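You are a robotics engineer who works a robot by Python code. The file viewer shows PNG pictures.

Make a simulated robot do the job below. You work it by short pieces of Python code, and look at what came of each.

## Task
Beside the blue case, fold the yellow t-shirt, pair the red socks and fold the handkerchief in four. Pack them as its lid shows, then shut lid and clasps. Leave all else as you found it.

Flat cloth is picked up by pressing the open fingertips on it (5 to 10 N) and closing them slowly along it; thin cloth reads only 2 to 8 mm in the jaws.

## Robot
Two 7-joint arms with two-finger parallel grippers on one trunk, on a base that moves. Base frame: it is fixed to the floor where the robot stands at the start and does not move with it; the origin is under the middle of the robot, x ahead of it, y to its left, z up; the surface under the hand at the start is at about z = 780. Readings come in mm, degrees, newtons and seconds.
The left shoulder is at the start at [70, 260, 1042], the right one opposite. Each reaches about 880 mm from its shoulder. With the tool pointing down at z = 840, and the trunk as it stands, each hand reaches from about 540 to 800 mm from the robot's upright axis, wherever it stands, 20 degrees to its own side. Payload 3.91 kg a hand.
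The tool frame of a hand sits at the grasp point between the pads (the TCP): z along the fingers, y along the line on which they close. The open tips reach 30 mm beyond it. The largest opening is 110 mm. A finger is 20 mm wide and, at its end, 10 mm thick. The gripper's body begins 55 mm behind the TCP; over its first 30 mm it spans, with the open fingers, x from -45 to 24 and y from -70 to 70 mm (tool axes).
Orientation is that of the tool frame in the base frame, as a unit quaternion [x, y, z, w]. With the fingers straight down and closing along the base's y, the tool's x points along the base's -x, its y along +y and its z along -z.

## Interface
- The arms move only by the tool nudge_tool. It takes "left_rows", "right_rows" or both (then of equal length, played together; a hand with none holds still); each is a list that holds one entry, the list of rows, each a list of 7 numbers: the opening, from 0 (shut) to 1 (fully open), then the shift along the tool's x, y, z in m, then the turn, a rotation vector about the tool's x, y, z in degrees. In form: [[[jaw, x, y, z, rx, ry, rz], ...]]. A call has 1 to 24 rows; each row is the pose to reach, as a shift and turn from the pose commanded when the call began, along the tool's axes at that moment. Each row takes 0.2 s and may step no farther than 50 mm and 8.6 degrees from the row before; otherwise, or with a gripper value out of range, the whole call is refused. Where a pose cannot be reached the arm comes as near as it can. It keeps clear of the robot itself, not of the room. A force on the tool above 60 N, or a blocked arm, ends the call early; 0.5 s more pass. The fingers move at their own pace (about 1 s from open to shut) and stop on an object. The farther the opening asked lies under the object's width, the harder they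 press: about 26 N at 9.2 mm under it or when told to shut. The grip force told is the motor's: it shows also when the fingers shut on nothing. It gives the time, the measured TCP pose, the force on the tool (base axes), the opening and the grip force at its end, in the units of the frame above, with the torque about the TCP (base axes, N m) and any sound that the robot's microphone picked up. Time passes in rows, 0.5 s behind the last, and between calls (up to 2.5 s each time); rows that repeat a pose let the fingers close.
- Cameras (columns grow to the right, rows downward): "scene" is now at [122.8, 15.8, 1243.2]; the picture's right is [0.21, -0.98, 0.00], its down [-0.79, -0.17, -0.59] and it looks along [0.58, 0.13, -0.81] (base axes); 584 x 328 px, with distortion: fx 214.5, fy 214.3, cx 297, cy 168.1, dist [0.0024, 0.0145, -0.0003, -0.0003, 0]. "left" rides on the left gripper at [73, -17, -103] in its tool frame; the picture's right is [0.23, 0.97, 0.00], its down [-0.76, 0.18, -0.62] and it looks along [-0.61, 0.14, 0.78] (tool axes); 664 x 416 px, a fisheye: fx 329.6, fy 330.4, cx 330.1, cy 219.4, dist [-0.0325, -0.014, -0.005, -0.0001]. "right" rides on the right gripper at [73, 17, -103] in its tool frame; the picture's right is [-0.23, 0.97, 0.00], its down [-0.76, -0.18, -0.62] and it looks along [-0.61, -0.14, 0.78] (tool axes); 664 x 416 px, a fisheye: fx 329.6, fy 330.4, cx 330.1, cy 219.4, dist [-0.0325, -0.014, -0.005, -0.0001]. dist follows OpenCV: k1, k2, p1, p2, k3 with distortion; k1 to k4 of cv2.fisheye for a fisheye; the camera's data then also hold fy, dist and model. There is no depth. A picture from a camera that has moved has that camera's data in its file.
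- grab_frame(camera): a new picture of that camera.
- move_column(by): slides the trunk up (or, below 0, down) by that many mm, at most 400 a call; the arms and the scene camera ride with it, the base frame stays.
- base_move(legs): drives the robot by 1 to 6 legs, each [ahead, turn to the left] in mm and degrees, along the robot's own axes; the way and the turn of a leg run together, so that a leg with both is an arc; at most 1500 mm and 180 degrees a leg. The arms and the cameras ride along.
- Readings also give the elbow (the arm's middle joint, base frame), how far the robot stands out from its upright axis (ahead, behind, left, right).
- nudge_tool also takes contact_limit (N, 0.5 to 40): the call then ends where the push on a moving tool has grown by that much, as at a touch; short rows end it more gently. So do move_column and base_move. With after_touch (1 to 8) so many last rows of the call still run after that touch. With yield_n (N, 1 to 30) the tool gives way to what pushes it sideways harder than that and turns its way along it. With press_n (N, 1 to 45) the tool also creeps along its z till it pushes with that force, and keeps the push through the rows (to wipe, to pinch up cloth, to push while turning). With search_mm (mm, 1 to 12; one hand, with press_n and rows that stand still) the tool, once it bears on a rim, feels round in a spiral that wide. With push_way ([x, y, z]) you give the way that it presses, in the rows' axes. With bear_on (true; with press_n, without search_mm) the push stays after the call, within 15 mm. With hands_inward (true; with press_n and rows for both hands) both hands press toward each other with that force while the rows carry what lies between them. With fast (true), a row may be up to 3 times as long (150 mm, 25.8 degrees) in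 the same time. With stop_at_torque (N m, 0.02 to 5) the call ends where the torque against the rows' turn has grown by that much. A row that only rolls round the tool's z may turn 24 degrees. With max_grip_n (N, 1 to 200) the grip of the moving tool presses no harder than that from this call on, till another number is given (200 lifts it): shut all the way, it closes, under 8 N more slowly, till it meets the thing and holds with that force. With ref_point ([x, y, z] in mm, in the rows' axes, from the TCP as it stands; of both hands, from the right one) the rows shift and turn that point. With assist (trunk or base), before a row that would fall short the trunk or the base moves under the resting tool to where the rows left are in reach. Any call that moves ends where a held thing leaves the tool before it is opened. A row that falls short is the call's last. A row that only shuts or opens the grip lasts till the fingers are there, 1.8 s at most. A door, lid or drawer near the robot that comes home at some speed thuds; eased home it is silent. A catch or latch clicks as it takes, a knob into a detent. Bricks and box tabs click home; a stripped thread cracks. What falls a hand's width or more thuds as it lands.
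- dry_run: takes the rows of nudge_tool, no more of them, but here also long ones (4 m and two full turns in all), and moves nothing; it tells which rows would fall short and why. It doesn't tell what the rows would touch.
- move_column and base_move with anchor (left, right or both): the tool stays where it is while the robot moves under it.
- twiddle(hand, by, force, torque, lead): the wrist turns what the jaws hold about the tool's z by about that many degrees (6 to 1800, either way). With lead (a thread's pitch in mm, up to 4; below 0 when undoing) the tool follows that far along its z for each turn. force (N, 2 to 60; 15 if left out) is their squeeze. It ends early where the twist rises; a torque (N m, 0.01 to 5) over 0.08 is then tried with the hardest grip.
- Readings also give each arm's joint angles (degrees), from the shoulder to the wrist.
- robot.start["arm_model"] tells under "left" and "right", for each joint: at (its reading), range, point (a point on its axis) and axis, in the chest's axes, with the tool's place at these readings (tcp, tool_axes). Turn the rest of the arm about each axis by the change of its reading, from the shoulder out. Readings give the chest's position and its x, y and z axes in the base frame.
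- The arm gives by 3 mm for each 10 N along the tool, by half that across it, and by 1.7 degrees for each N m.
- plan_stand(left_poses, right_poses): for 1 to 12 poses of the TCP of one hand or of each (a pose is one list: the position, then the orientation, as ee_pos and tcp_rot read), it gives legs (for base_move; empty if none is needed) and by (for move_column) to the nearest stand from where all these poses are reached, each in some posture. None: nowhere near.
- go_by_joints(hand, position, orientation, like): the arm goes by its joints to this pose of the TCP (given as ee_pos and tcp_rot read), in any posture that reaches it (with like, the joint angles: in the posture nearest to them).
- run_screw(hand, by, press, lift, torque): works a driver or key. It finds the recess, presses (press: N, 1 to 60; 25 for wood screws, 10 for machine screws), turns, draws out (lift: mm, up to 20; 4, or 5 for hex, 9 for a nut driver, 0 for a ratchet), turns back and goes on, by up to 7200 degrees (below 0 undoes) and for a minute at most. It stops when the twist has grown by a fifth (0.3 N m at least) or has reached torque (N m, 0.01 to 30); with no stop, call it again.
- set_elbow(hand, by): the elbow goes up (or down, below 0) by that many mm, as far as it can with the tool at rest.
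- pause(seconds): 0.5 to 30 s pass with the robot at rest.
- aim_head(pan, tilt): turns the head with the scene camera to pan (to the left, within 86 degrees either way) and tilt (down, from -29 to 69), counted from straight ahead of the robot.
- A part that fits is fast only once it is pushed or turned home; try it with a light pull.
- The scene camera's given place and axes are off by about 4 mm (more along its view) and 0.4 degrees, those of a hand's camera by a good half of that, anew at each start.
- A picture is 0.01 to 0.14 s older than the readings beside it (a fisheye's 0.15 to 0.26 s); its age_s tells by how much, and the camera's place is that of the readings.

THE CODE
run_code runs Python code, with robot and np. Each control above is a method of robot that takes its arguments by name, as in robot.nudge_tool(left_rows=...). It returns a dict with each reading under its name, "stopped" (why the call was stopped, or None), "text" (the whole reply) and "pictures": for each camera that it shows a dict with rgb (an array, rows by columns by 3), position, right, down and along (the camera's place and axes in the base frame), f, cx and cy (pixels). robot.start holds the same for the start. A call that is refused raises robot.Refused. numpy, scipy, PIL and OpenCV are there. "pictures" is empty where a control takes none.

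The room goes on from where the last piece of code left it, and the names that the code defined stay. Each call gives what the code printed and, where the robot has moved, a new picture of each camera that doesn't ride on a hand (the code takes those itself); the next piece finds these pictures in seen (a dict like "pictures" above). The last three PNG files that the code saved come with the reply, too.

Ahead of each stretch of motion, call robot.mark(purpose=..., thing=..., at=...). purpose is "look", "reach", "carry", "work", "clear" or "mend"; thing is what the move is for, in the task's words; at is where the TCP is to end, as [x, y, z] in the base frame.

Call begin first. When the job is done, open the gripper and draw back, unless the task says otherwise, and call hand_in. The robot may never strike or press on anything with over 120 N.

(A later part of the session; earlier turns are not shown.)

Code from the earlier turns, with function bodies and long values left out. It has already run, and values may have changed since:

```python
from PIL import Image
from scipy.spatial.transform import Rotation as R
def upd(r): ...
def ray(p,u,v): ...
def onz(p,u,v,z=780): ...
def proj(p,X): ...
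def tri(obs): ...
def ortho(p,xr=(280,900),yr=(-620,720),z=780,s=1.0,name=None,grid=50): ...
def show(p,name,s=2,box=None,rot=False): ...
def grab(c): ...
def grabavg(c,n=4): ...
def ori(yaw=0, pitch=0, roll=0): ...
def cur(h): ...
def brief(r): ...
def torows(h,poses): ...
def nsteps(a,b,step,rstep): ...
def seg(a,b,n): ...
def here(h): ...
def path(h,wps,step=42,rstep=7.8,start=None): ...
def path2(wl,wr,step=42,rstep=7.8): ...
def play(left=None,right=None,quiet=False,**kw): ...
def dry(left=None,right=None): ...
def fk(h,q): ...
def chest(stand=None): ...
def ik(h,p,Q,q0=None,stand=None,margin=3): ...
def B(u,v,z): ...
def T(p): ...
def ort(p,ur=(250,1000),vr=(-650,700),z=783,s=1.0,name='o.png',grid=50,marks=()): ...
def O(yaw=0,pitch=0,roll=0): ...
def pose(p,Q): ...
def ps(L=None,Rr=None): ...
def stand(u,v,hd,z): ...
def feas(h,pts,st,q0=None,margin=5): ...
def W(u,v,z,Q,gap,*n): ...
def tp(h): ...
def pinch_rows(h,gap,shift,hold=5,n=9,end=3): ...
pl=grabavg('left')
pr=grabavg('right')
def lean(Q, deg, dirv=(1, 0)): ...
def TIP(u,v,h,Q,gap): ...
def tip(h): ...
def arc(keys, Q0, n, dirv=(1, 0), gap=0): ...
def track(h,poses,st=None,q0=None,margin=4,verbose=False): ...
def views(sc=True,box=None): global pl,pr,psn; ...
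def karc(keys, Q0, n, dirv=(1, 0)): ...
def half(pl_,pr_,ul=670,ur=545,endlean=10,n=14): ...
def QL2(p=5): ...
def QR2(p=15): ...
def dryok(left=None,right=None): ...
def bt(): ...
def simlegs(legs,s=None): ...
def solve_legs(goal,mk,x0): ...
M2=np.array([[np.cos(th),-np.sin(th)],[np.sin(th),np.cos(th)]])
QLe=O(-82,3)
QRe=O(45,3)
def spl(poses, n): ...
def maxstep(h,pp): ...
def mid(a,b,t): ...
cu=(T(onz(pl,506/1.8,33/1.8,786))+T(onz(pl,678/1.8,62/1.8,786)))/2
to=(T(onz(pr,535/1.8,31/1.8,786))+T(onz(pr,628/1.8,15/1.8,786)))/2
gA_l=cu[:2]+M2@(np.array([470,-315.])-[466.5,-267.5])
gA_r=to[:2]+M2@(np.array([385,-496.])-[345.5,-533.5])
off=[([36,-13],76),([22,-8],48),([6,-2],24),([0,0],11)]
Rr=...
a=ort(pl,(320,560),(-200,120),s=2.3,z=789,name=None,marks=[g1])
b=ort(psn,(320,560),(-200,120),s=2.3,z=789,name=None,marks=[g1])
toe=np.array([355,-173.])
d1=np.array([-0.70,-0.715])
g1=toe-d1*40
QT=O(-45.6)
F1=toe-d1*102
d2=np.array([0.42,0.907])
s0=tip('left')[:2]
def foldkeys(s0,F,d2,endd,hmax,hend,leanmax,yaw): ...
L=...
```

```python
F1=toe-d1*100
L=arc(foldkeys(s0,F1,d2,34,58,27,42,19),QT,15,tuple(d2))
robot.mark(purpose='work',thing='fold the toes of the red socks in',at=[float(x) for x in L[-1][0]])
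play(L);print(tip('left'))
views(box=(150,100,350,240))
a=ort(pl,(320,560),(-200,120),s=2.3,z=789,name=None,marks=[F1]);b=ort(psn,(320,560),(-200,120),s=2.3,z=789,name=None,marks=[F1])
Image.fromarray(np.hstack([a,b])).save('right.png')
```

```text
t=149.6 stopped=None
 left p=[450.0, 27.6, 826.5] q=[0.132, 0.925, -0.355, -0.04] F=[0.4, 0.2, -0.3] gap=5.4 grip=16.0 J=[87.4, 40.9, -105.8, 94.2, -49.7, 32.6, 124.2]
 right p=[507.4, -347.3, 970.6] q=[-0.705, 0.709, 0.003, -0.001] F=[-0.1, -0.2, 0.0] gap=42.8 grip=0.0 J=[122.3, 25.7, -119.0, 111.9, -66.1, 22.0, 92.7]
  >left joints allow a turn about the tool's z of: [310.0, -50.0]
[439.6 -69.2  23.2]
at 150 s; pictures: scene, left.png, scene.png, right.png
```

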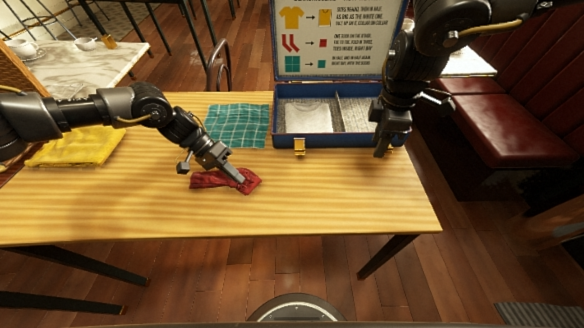

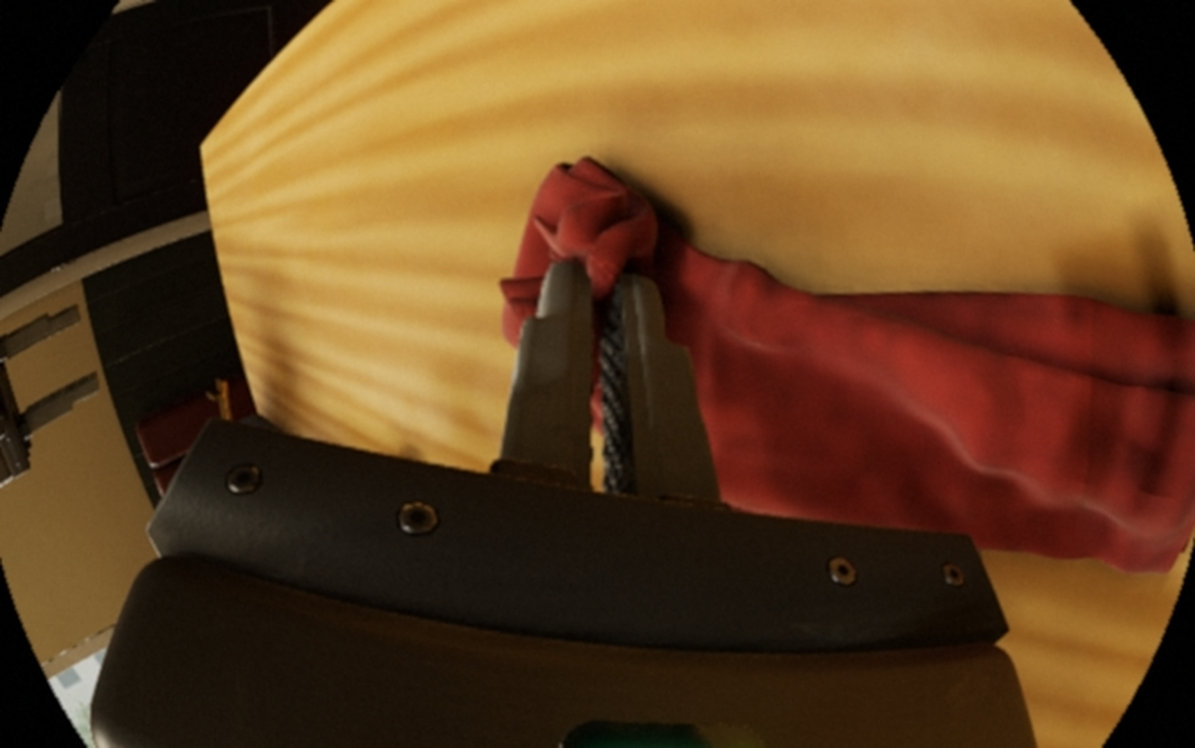

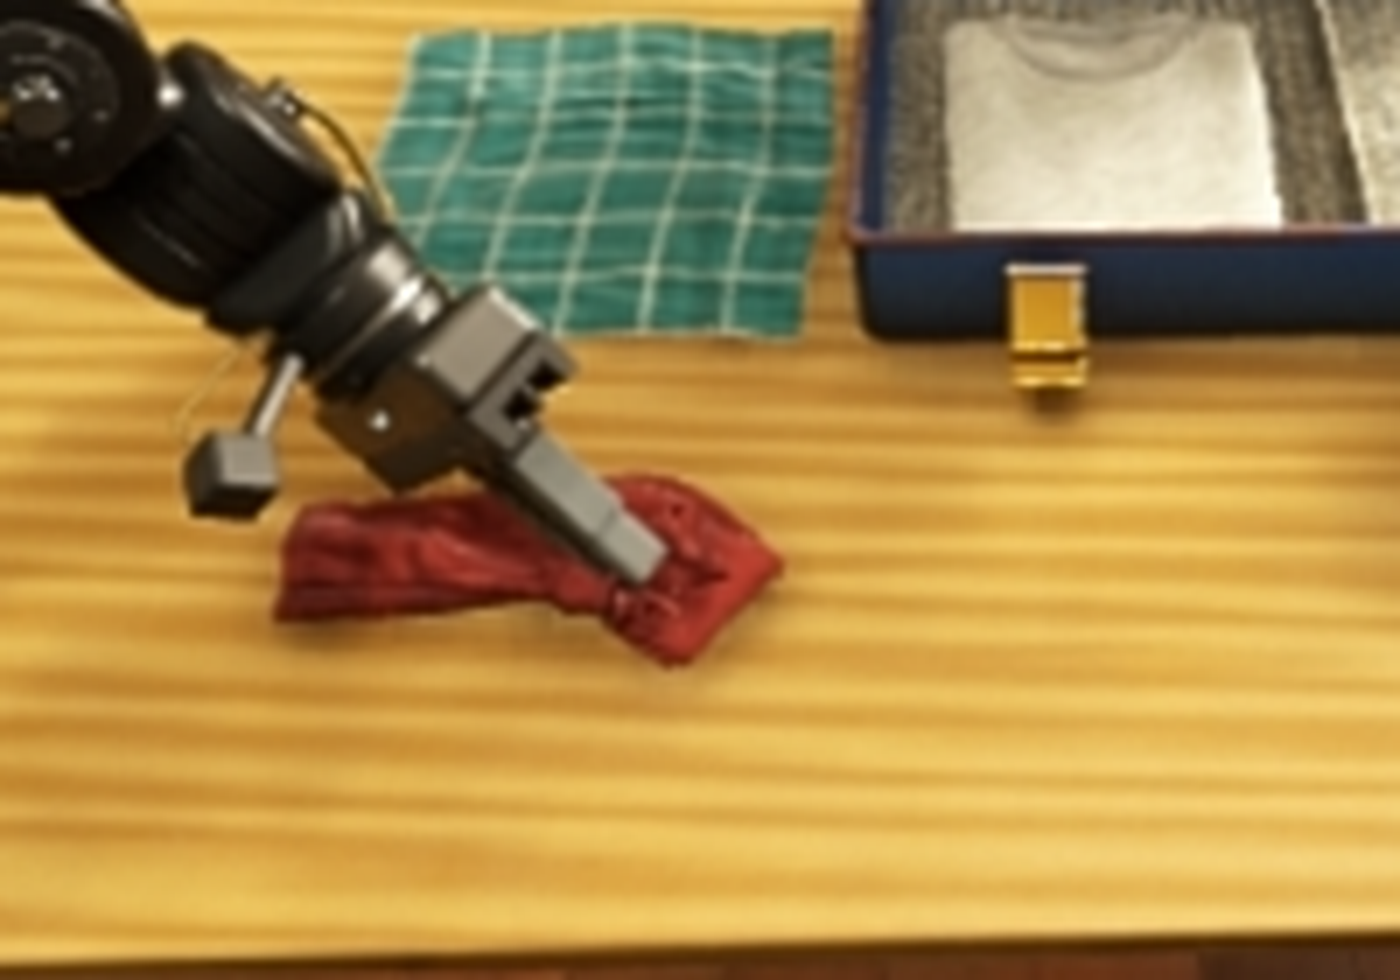

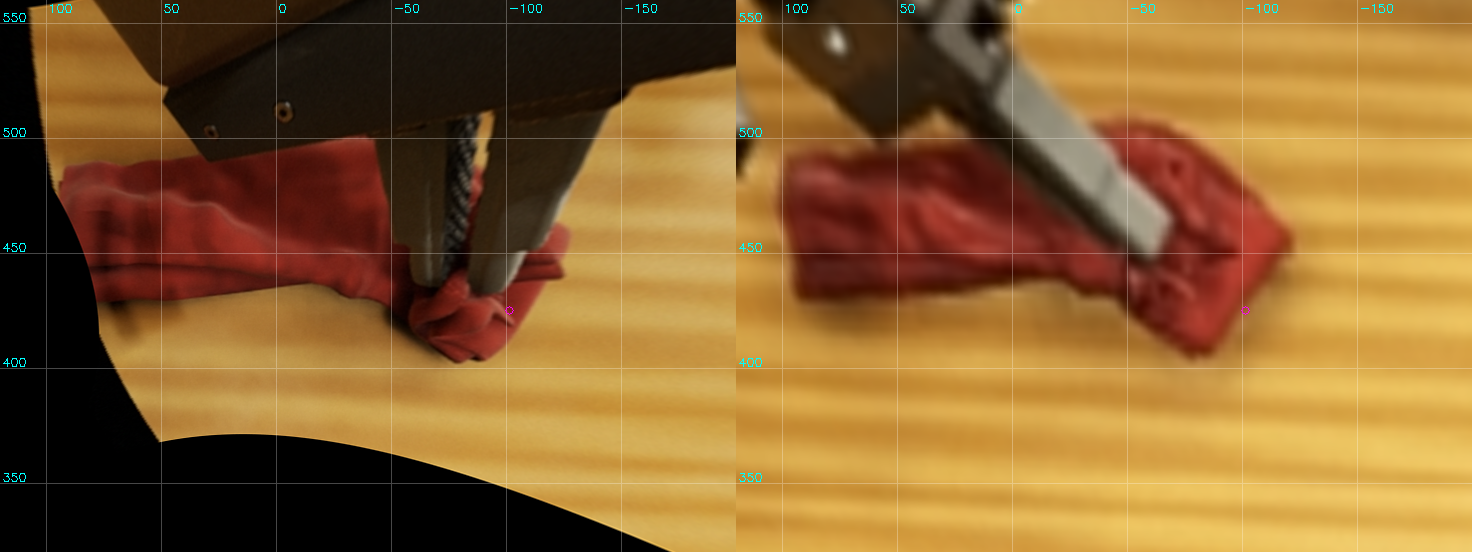

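```python
e=tip('left')[:2]
k=[(*e,24,42,19,0),(*(e+d2*7),27,38,19,24),(*(e+d2*18),24,24,19,28),(*(e+d2*36),19,8,19,26),(*(e+d2*58),17,0,19,24),(*(e+d2*78),18,0,19,24),(*(e+d2*92),42,0,26,28),(468,45,70,0,42,36)]
L=karc(k,QT,22,tuple(d2));print(dryok(L),maxstep('left',L))
robot.mark(purpose='work',thing='smooth the toes of the red socks',at=[float(x) for x in L[-1][0]])
play(L)
views(box=(150,100,350,240))
a=ort(pl,(320,560),(-200,120),s=2.3,z=792,name=None,marks=[F1]);b=ort(psn,(320,560),(-200,120),s=2.3,z=792,name=None,marks=[F1])
Image.fromarray(np.hstack([a,b])).save('right.png')
```

```text
(True, '') (np.float64(16.1), np.float64(6.2))
t=155.0 stopped=None
 left p=[454.3, 125.8, 881.2] q=[-0.056, 0.998, 0.0, 0.0] F=[-0.1, 0.2, -0.1] gap=36.0 grip=0.0 J=[106.9, 36.5, -115.3, 106.2, -71.8, 8.8, 155.4]
 right p=[507.9, -347.8, 970.1] q=[-0.705, 0.709, 0.003, -0.001] F=[0.0, -0.4, 0.1] gap=42.8 grip=0.0 J=[122.0, 25.7, -119.2, 112.0, -66.0, 21.6, 92.8]
  >left joints allow a turn about the tool's z of: [330.0, -20.0]
at 155 s; pictures: scene, left.png, scene.png, right.png
```

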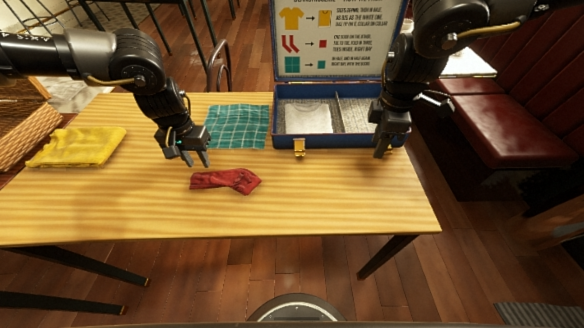

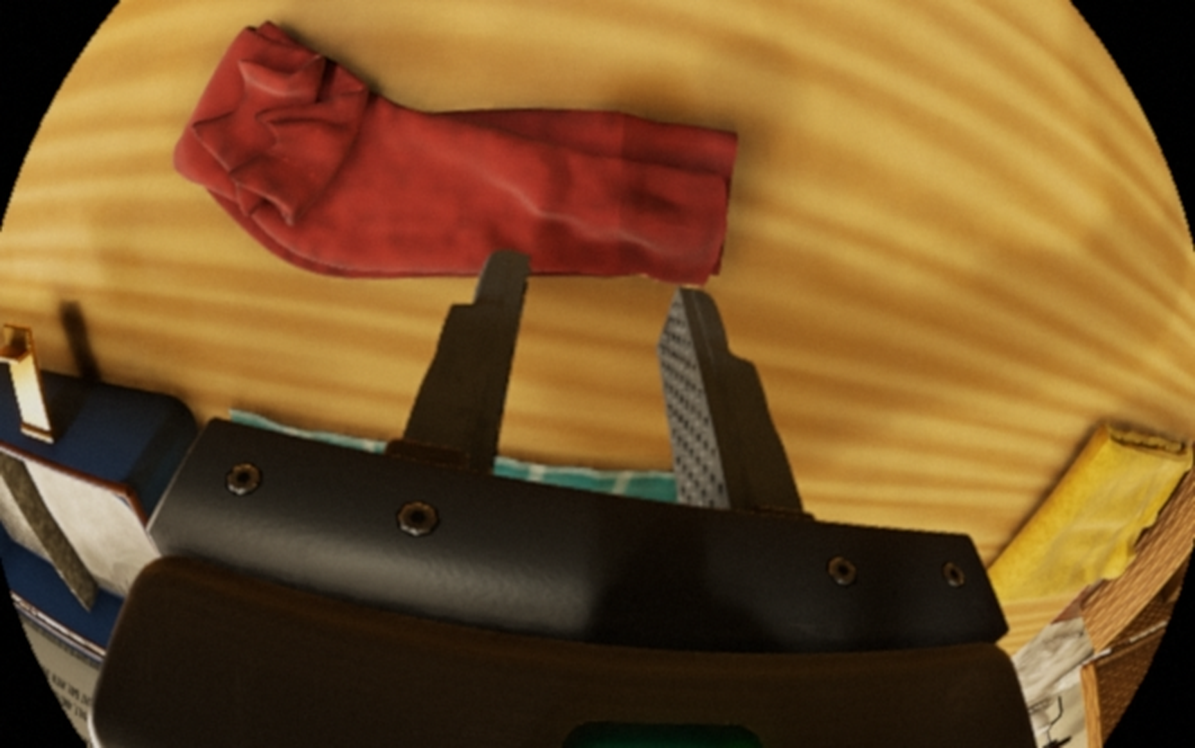

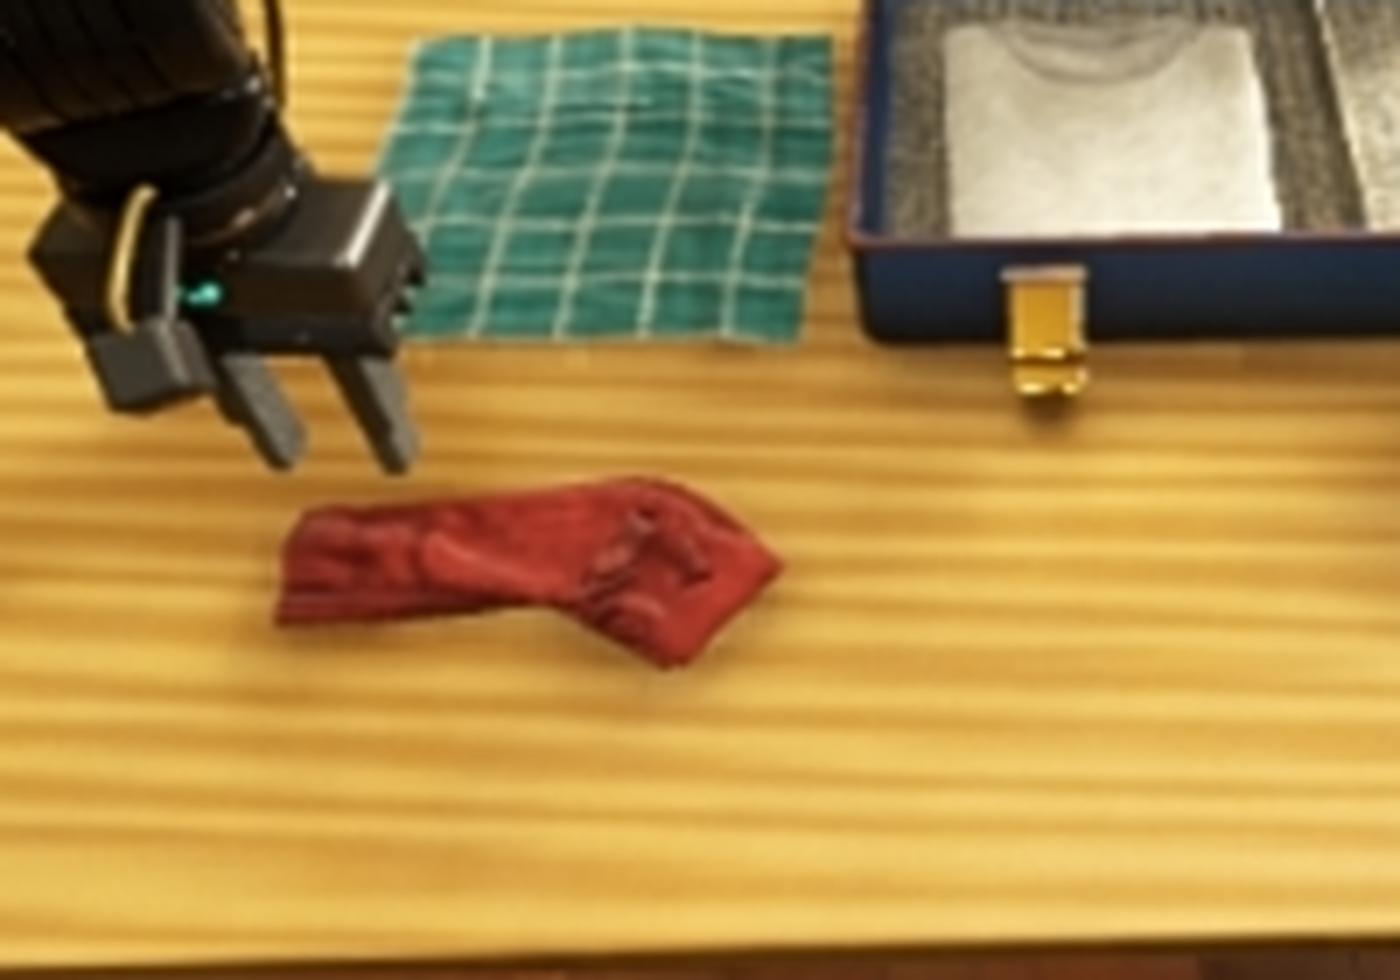

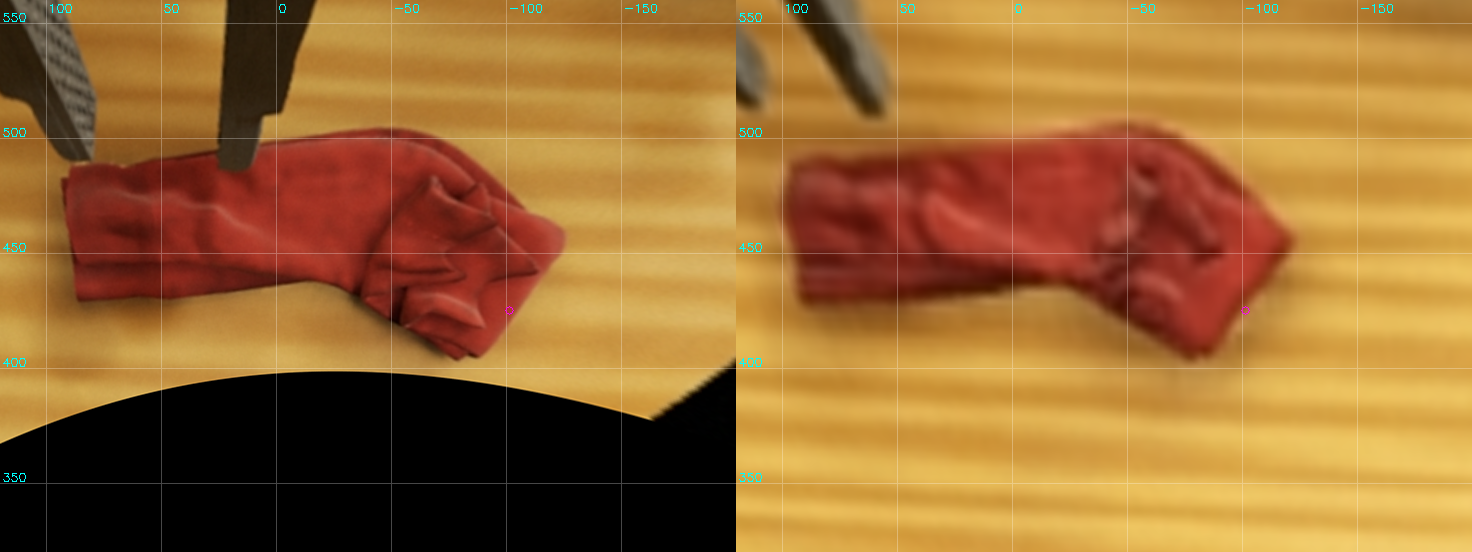

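```python
QB=O(-27)
a0=np.array([431,-103.])
k=[(468,45,70,0,23,36),(448,-40,60,0,10,20),(*(a0-d2*20),26,0,0,8),(*(a0-d2*10),12,0,0,8),(*(a0+d2*15),10.5,0,0,8),(*(a0+d2*45),10.5,0,0,8),(*(a0+d2*72),10,0,0,8),(*(a0+d2*100),10,0,0,8),(*(a0+d2*115),38,0,8,20),(468,45,70,0,23,36)]
L=karc(k,QB,30,tuple(d2));print(maxstep('left',L))
robot.mark(purpose='mend',thing='smooth the toes of the red socks',at=[float(x) for x in L[-1][0]])
play(L)
views(box=(150,100,350,240))
a=ort(pl,(320,560),(-200,120),s=2.3,z=792,name=None,marks=[F1]);b=ort(psn,(320,560),(-200,120),s=2.3,z=792,name=None,marks=[F1])
Image.fromarray(np.hstack([a,b])).save('right.png')
```

```text
(np.float64(35.4), np.float64(5.3))
t=161.7 stopped=None
 left p=[452.4, 126.0, 880.8] q=[-0.051, 0.999, -0.002, 0.001] F=[-0.5, 0.0, -0.1] gap=35.7 grip=0.2 J=[107.0, 36.6, -115.6, 106.5, -71.4, 8.7, 155.2]
 right p=[507.1, -347.2, 970.8] q=[-0.705, 0.709, 0.003, -0.001] F=[0.0, -0.5, 0.2] gap=42.8 grip=0.1 J=[122.0, 25.7, -119.1, 112.0, -66.0, 21.6, 92.8]
  >left joints allow a turn about the tool's z of: [330.0, -20.0]
at 162 s; pictures: scene, left.png, scene.png, right.png
```

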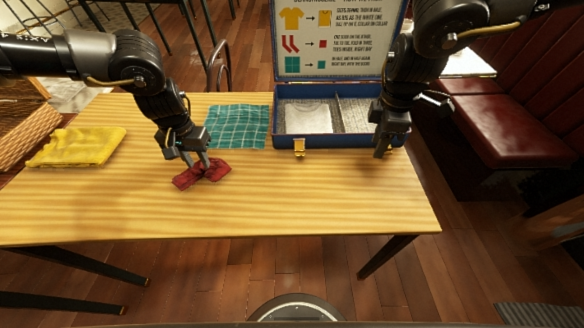

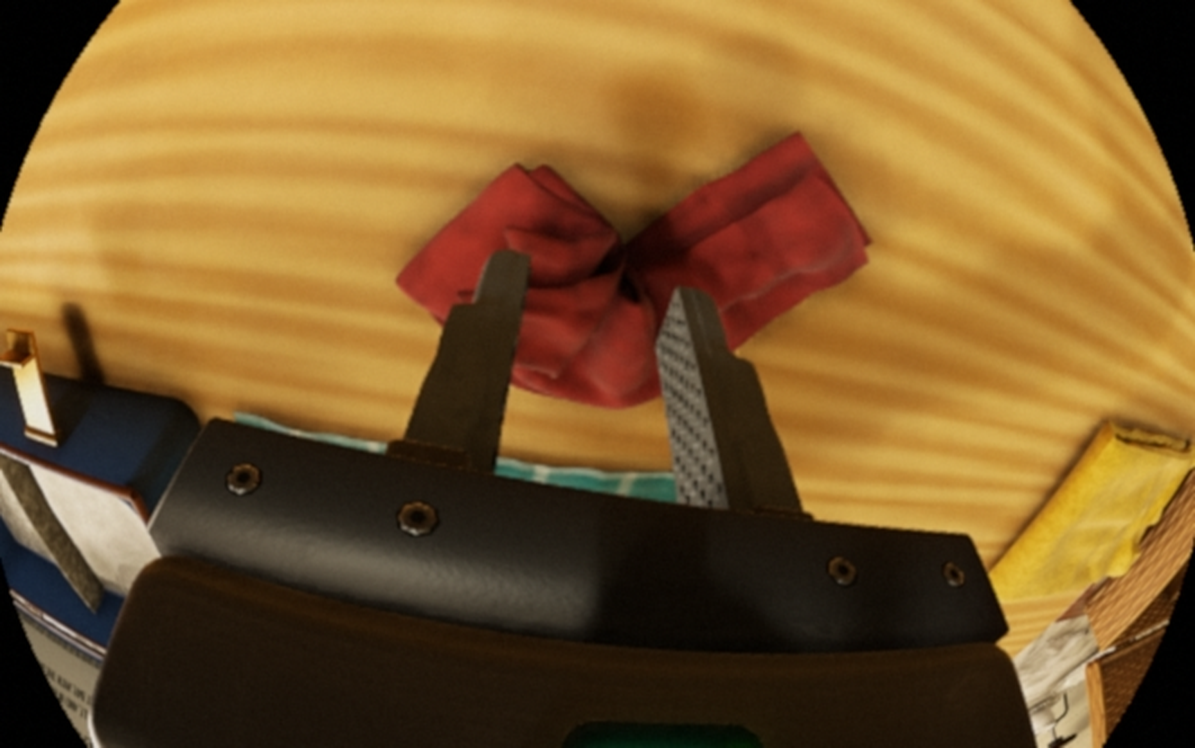

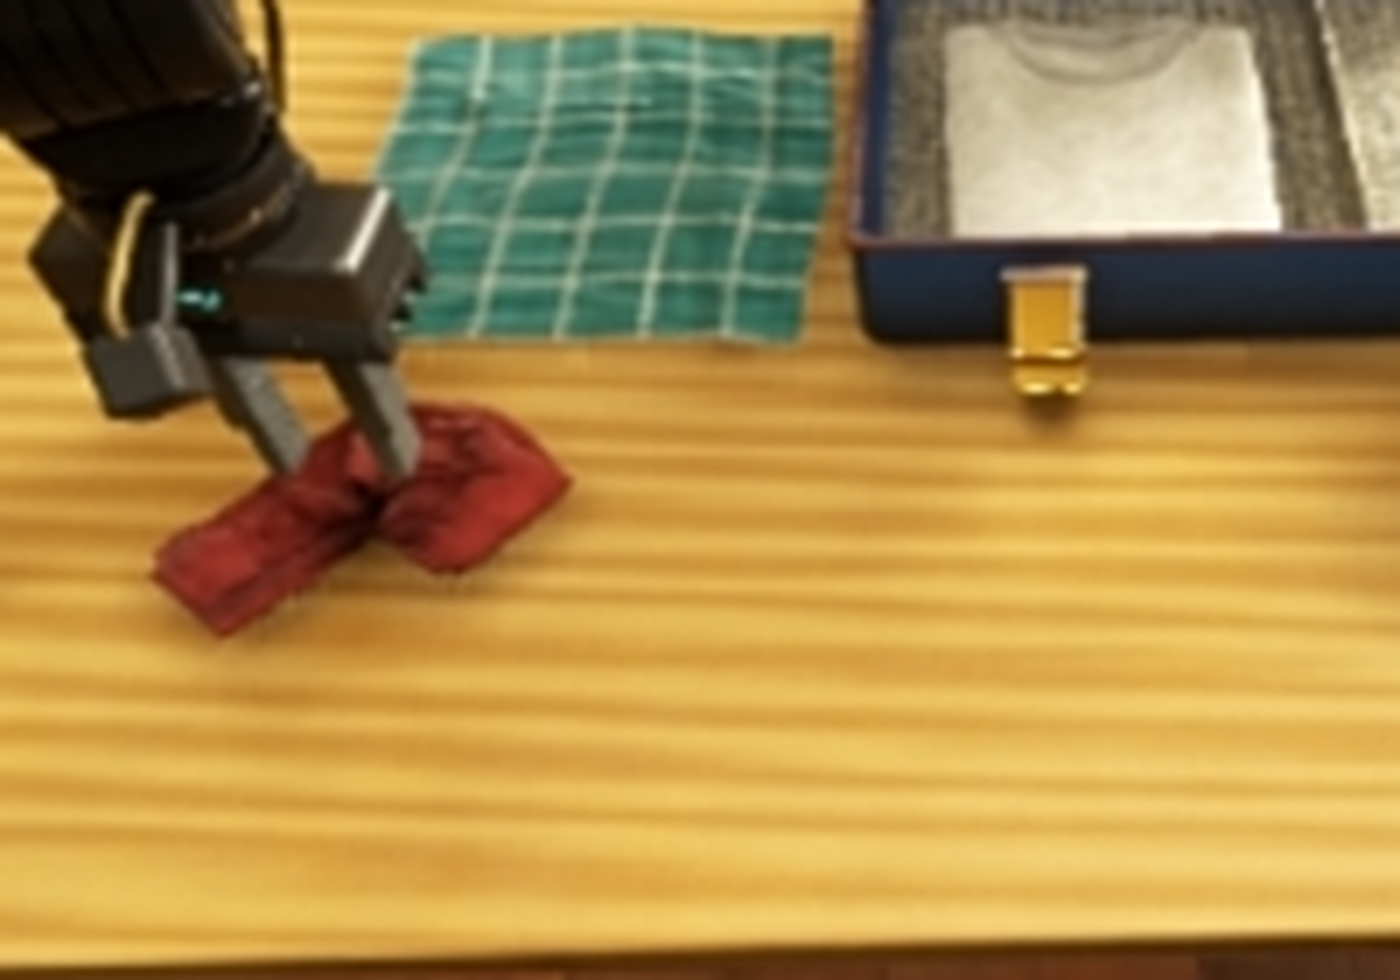

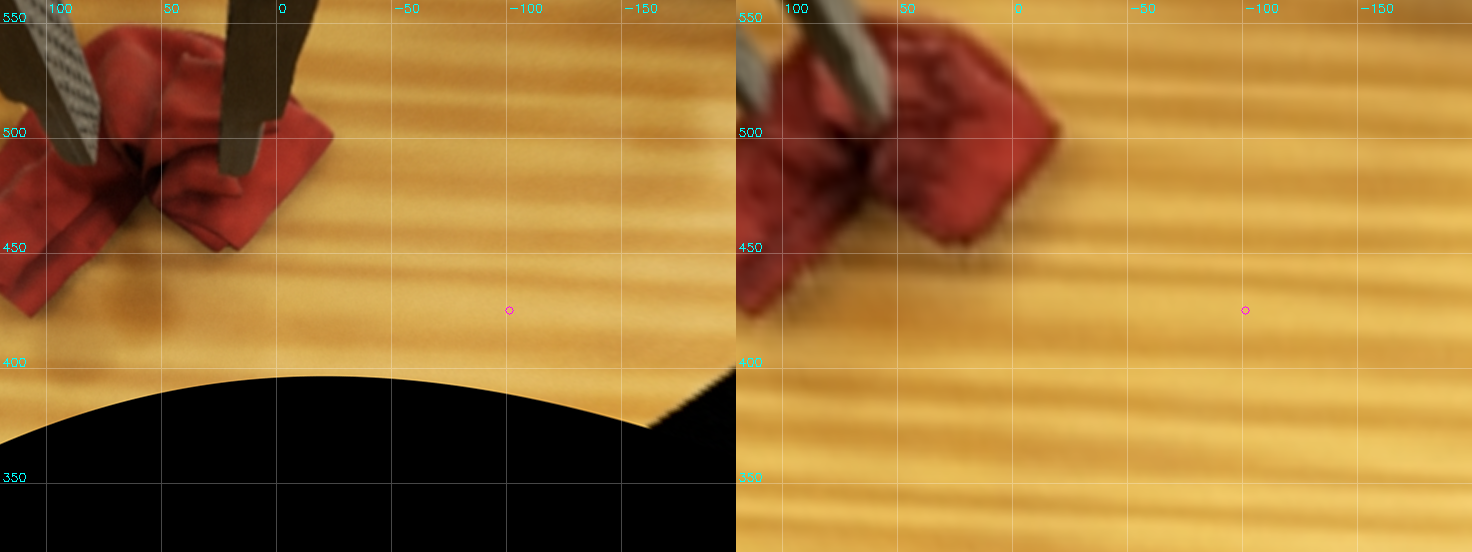

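```python
PA=pl
a=ort(pl,(400,580),(-50,170),s=3.3,z=792,name=None);b=ort(grabavg('scene',8),(400,580),(-50,170),s=3.3,z=792,name=None)
Image.fromarray(np.hstack([a,b])).save('a.png')
pr=grabavg('right',6);show(pr,'right.png',2)
```

```text
at 162 s; pictures: a.png, right.png
```

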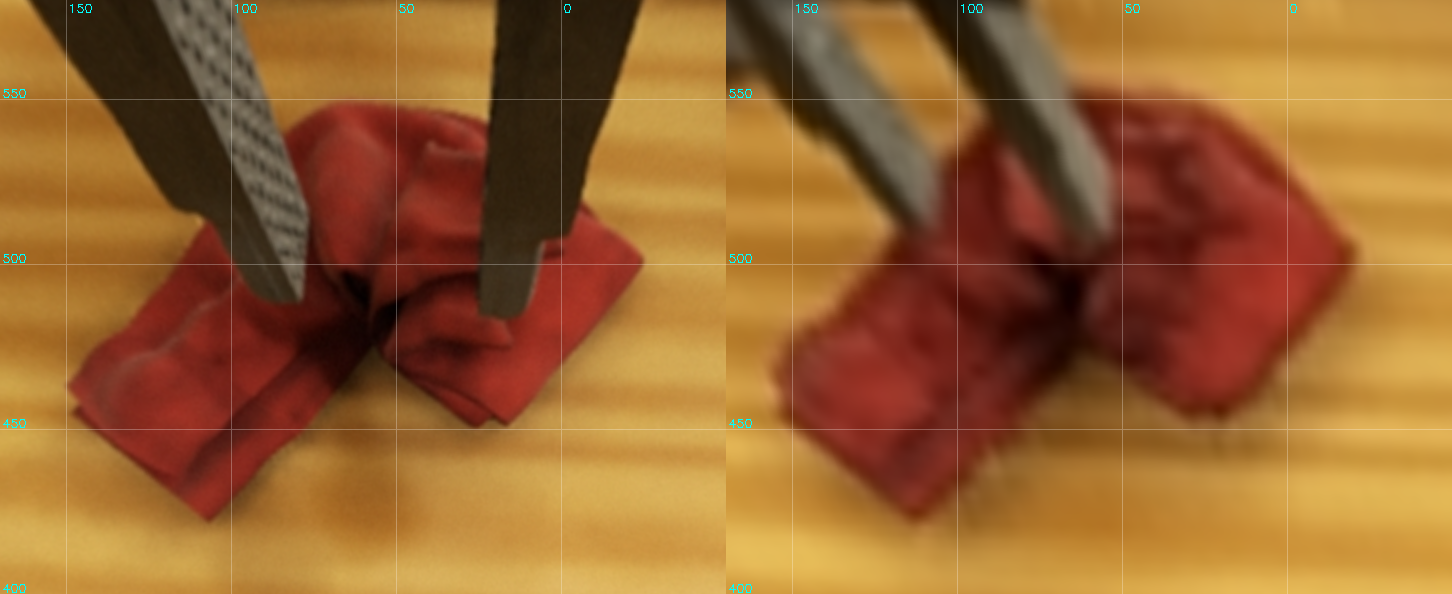

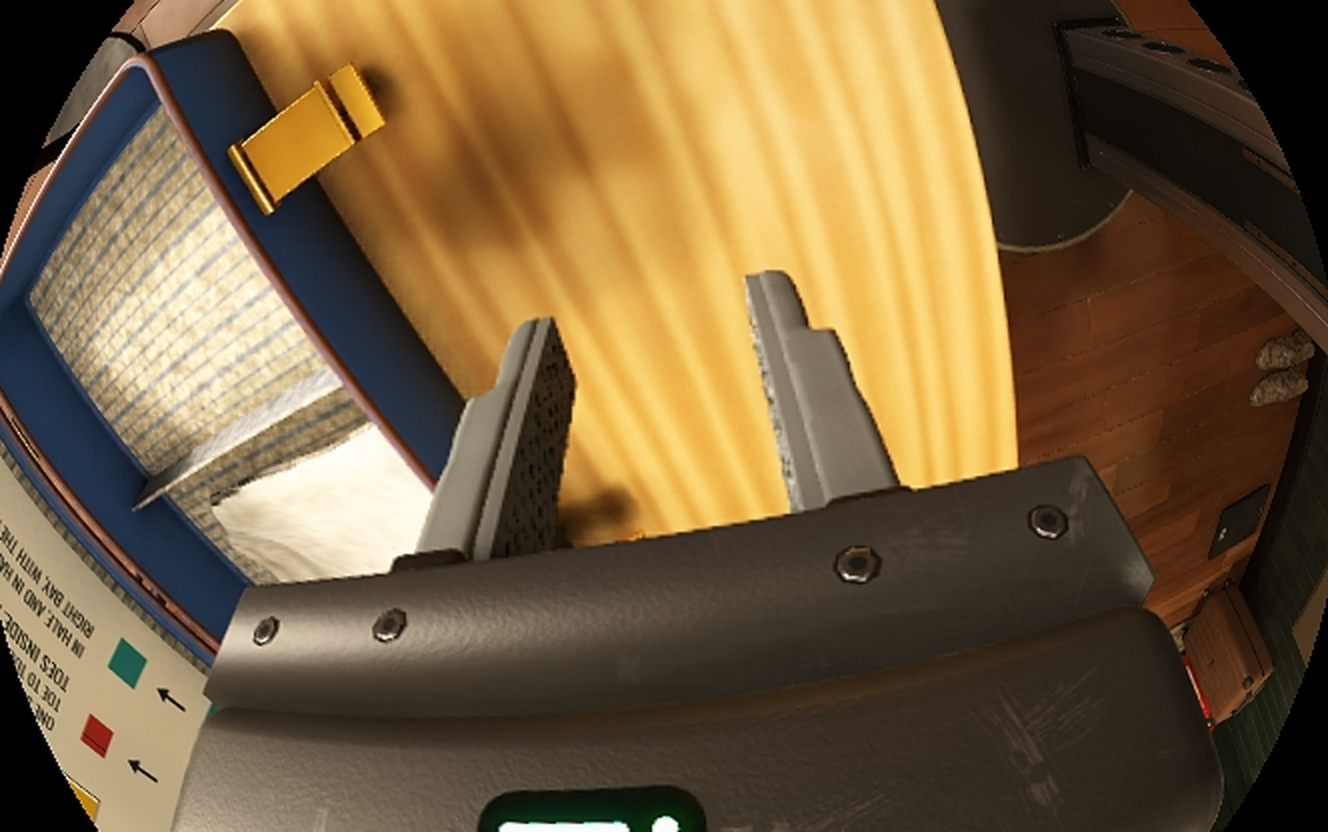

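```python
d2=np.array([0.65,0.76]);QA=O(-130.5)
def QA_(l,yaw=0,d=None): return lean(R.from_euler('z',yaw,degrees=True)*QA,l,tuple(d2 if d is None else d))
hov=TIP(490,14,42,QA_(-30),40)
L=path('left',[hov])
test=[hov,TIP(497,22,13,QA_(-30),30),TIP(515,42,55,QA_(10),0),TIP(535,66,22,QA_(45),0)]
print(dryok(test),track('left',L+test[1:]))
robot.mark(purpose='mend',thing='toes of the red socks',at=[float(x) for x in hov[0]])
play(L)
pl=grabavg('left',6);PB=pl
show(pl,'left.png',3.5,box=(130,0,530,280));show(PA,'b.png',3.5,box=(130,0,530,280))
a=ort(pl,(400,580),(-50,170),s=3.3,z=795,name=None);b=ort(PA,(400,580),(-50,170),s=3.3,z=795,name=None)
Image.fromarray(np.hstack([a,b])).save('a.png')
```

```text
(False, 'left hand would fall short: row 4 (row 4: joint 3 at its end (1 is at the shoulder); short by 7.0 mm and 3.0 degrees; another posture of the arm reaches the last pose; wi') ([0, 0, 0, 0, 0, 0, 0, 0, 0, 0, 0, 0, 0, 0, 0, 0, 0, 0, 0, 21], array([  92.4,   21.7, -143. ,   43.5,  -54.6,   80.3,   -8.1]))
t=165.9 stopped=None
 left p=[472.8, 85.6, 848.3] q=[0.839, 0.479, 0.223, -0.131] F=[0.2, 0.2, -0.2] gap=38.7 grip=0.0 J=[110.9, 8.2, -135.9, 112.1, -69.3, -10.6, 59.2]
 right p=[507.5, -347.4, 970.6] q=[-0.705, 0.709, 0.003, -0.001] F=[-0.1, -0.2, 0.2] gap=42.8 grip=0.0 J=[122.1, 25.7, -119.1, 112.0, -66.0, 21.7, 92.8]
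  >left joints allow a turn about the tool's z of: [230.0, -110.0]
at 166 s; pictures: scene, left.png, b.png, a.png
```

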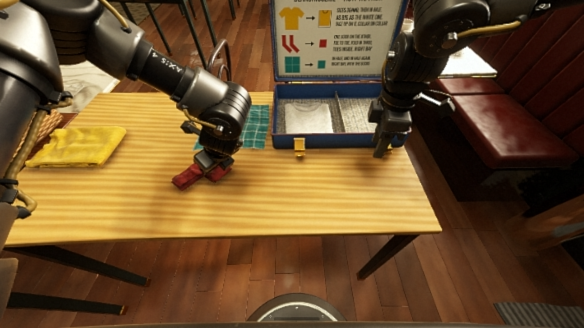

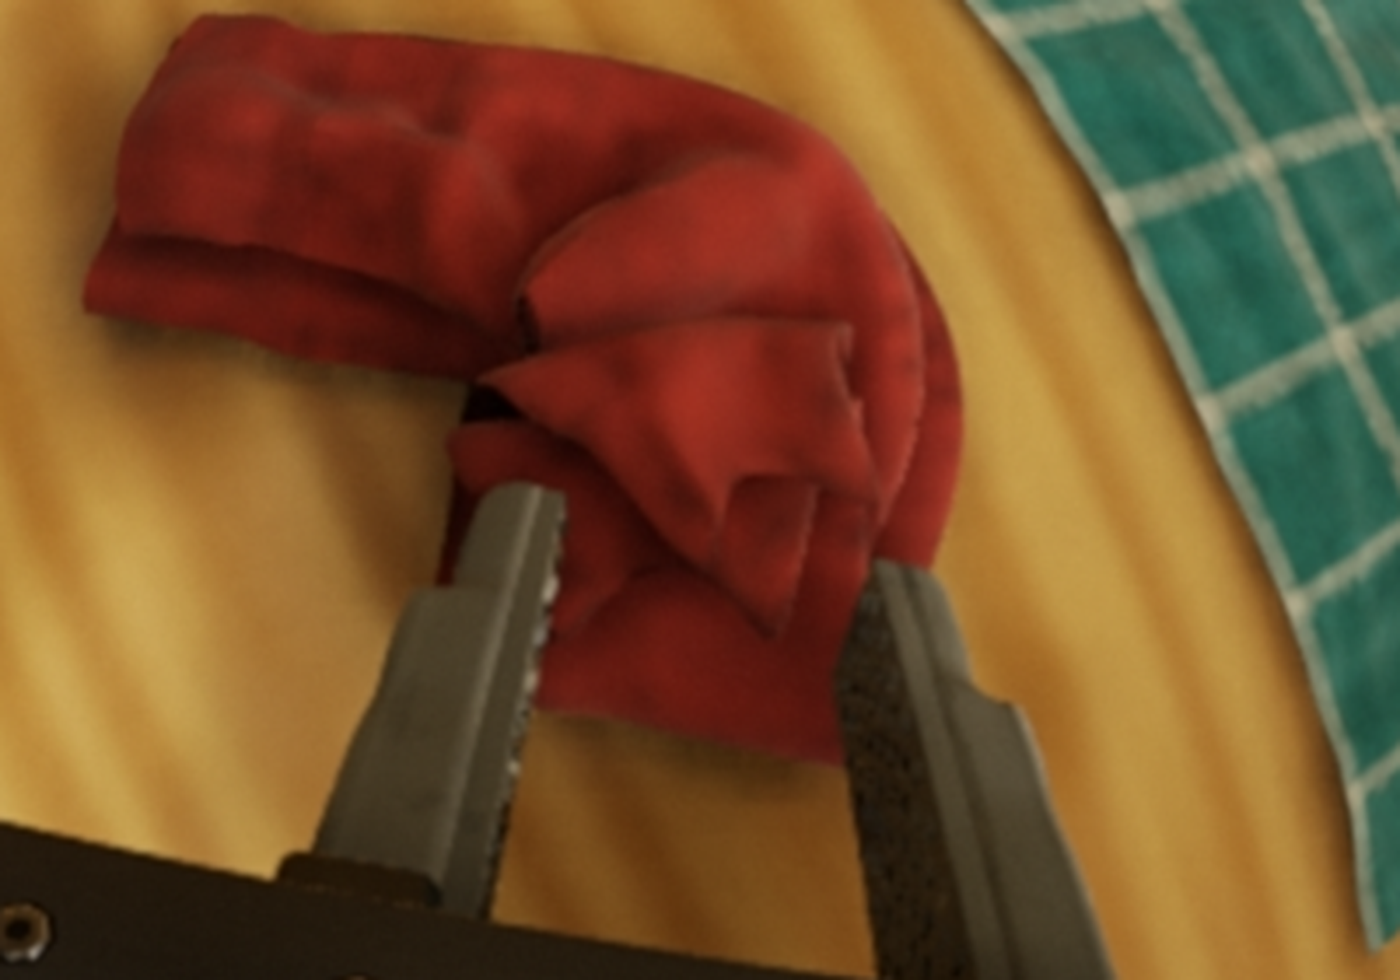

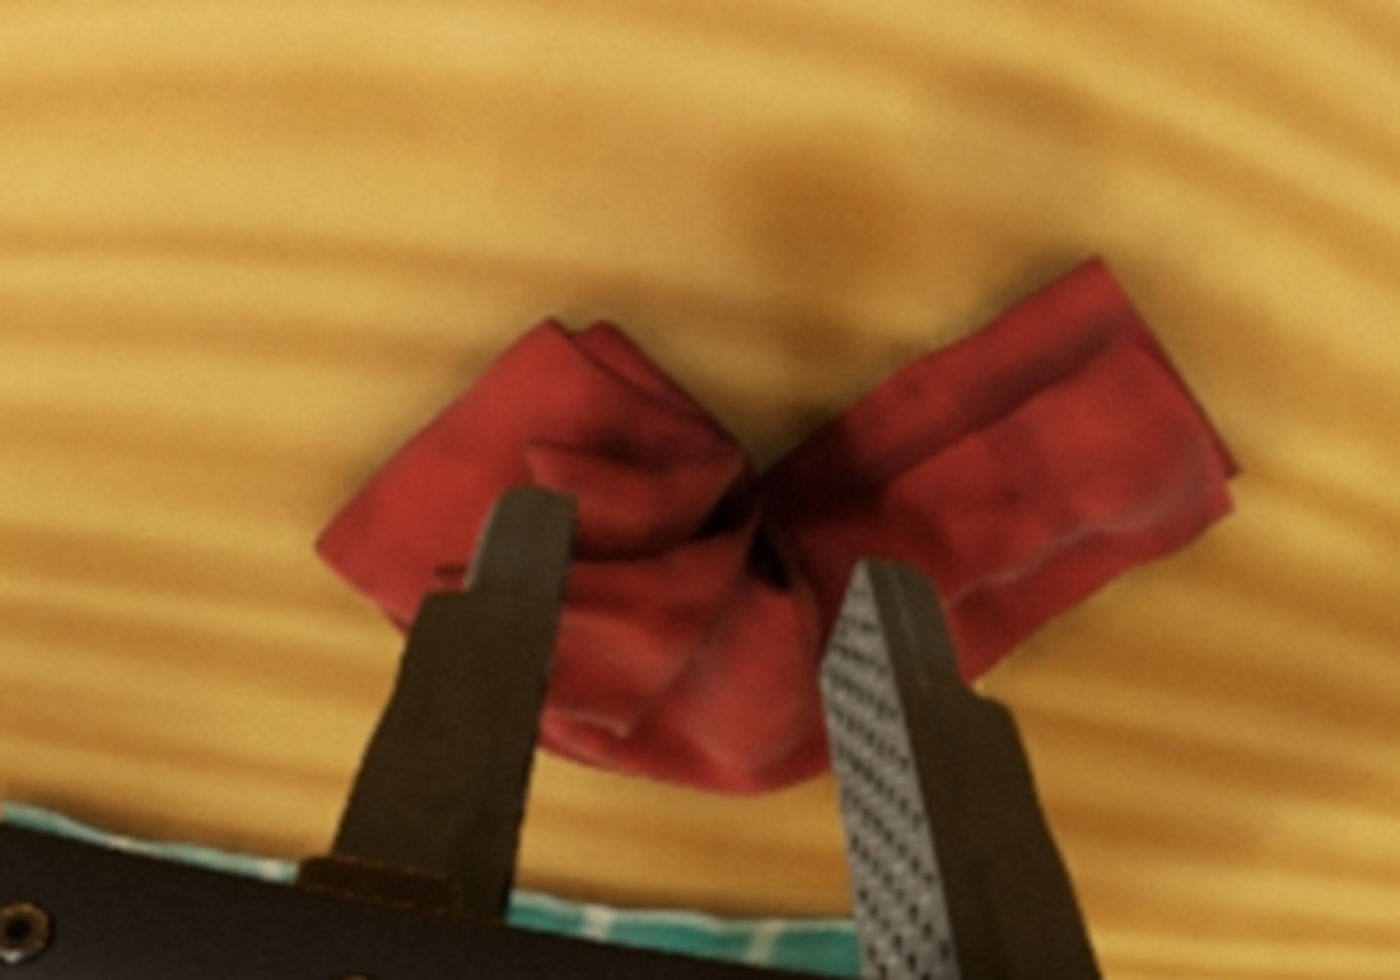

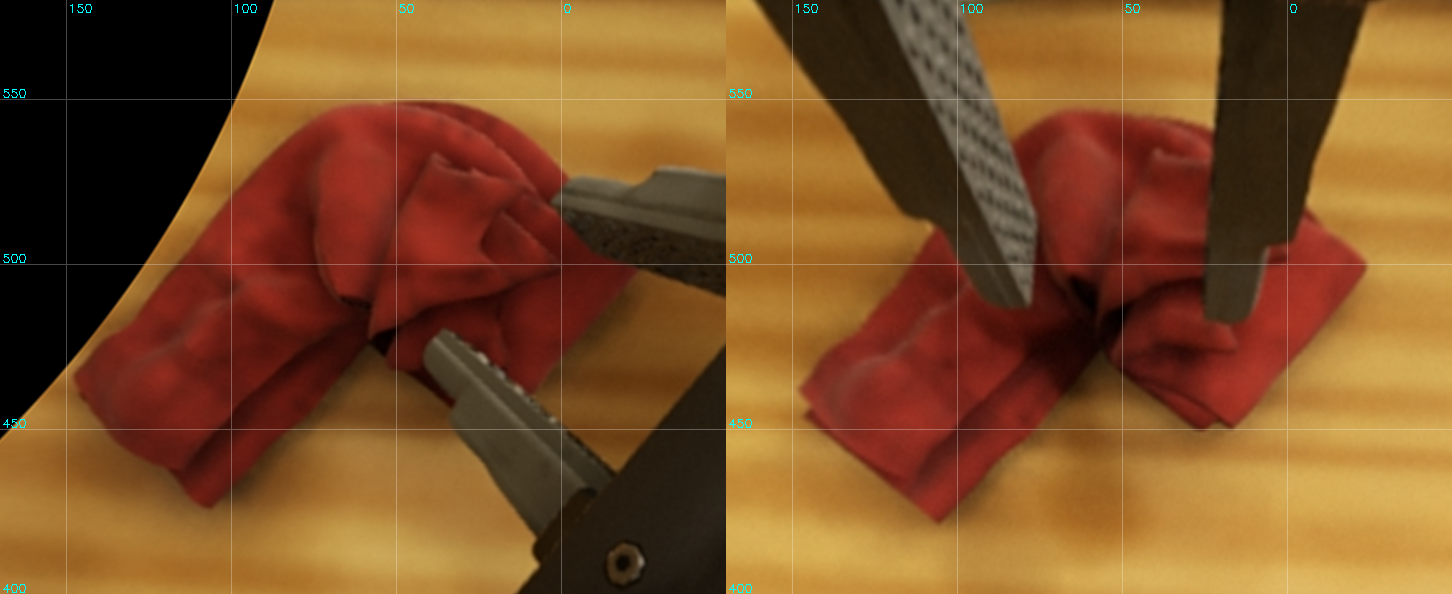

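```python
dd=np.array([0.45,0.893]);QG=QA_(-30,13.8,dd)
c=np.array([499,27.])
L=path('left',[TIP(*(c-dd*3),28,QG,54),TIP(*c,15,QG,54)],step=9)
L+=[TIP(*c,15,QG,g) for g in (48,42,36,30,24,18,12,6,0,0,0)]
play(L);print(tip('left'))
pl=grabavg('left',4);show(pl,'left.png',3.5,box=(130,0,530,280))
```

```text
t=171.5 stopped=None
 left p=[482.8, 99.1, 822.6] q=[0.773, 0.578, 0.211, -0.155] F=[-0.4, 0.0, 0.4] gap=8.1 grip=25.3 J=[106.2, 7.0, -137.0, 102.7, -70.8, -5.8, 66.0]
 right p=[507.5, -347.4, 970.5] q=[-0.705, 0.709, 0.003, -0.001] F=[-0.1, -0.2, -0.2] gap=42.8 grip=0.0 J=[121.9, 25.7, -119.2, 112.0, -66.0, 21.5, 92.8]
  >left joints allow a turn about the tool's z of: [240.0, -110.0]
[499.5  27.3  15.7]
at 172 s; pictures: scene, left.png
```

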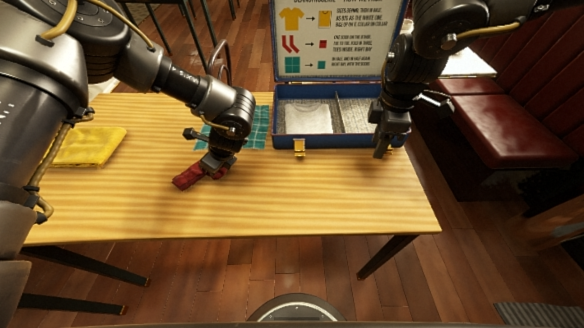

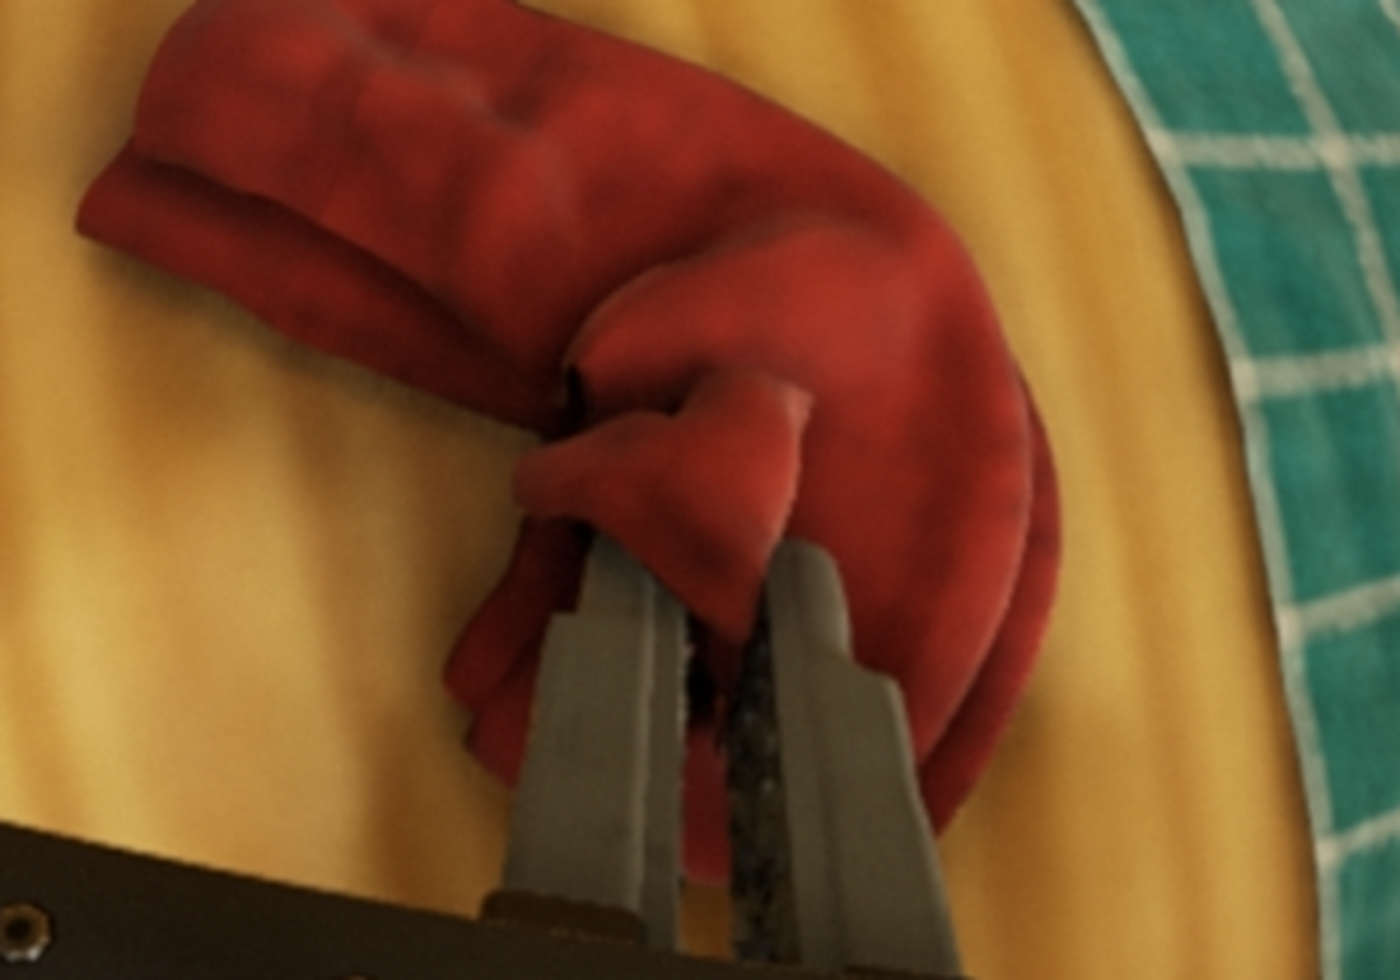

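```python
L=spl([here('left'),TIP(492,18,42,QG,0),TIP(468,-12,55,QA_(-30,8),0),TIP(440,-48,42,QA_(-30,4),0)],10)
play(L);print(tip('left'))
views(box=(150,100,350,240))
```

```text
t=174.2 stopped=None
 left p=[433.7, 16.0, 849.1] q=[0.822, 0.508, 0.227, -0.12] F=[-0.1, -0.1, -0.4] gap=7.9 grip=24.7 J=[110.2, -1.0, -130.6, 118.3, -73.7, -7.9, 78.2]
 right p=[507.6, -347.7, 970.4] q=[-0.705, 0.709, 0.003, -0.001] F=[0.0, -0.4, -0.3] gap=42.8 grip=0.2 J=[122.1, 25.7, -119.1, 112.0, -66.0, 21.7, 92.8]
  >left joints allow a turn about the tool's z of: [250.0, -90.0]
[439.5 -48.2  42.1]
at 174 s; pictures: scene, left.png, right.png, scene.png
```

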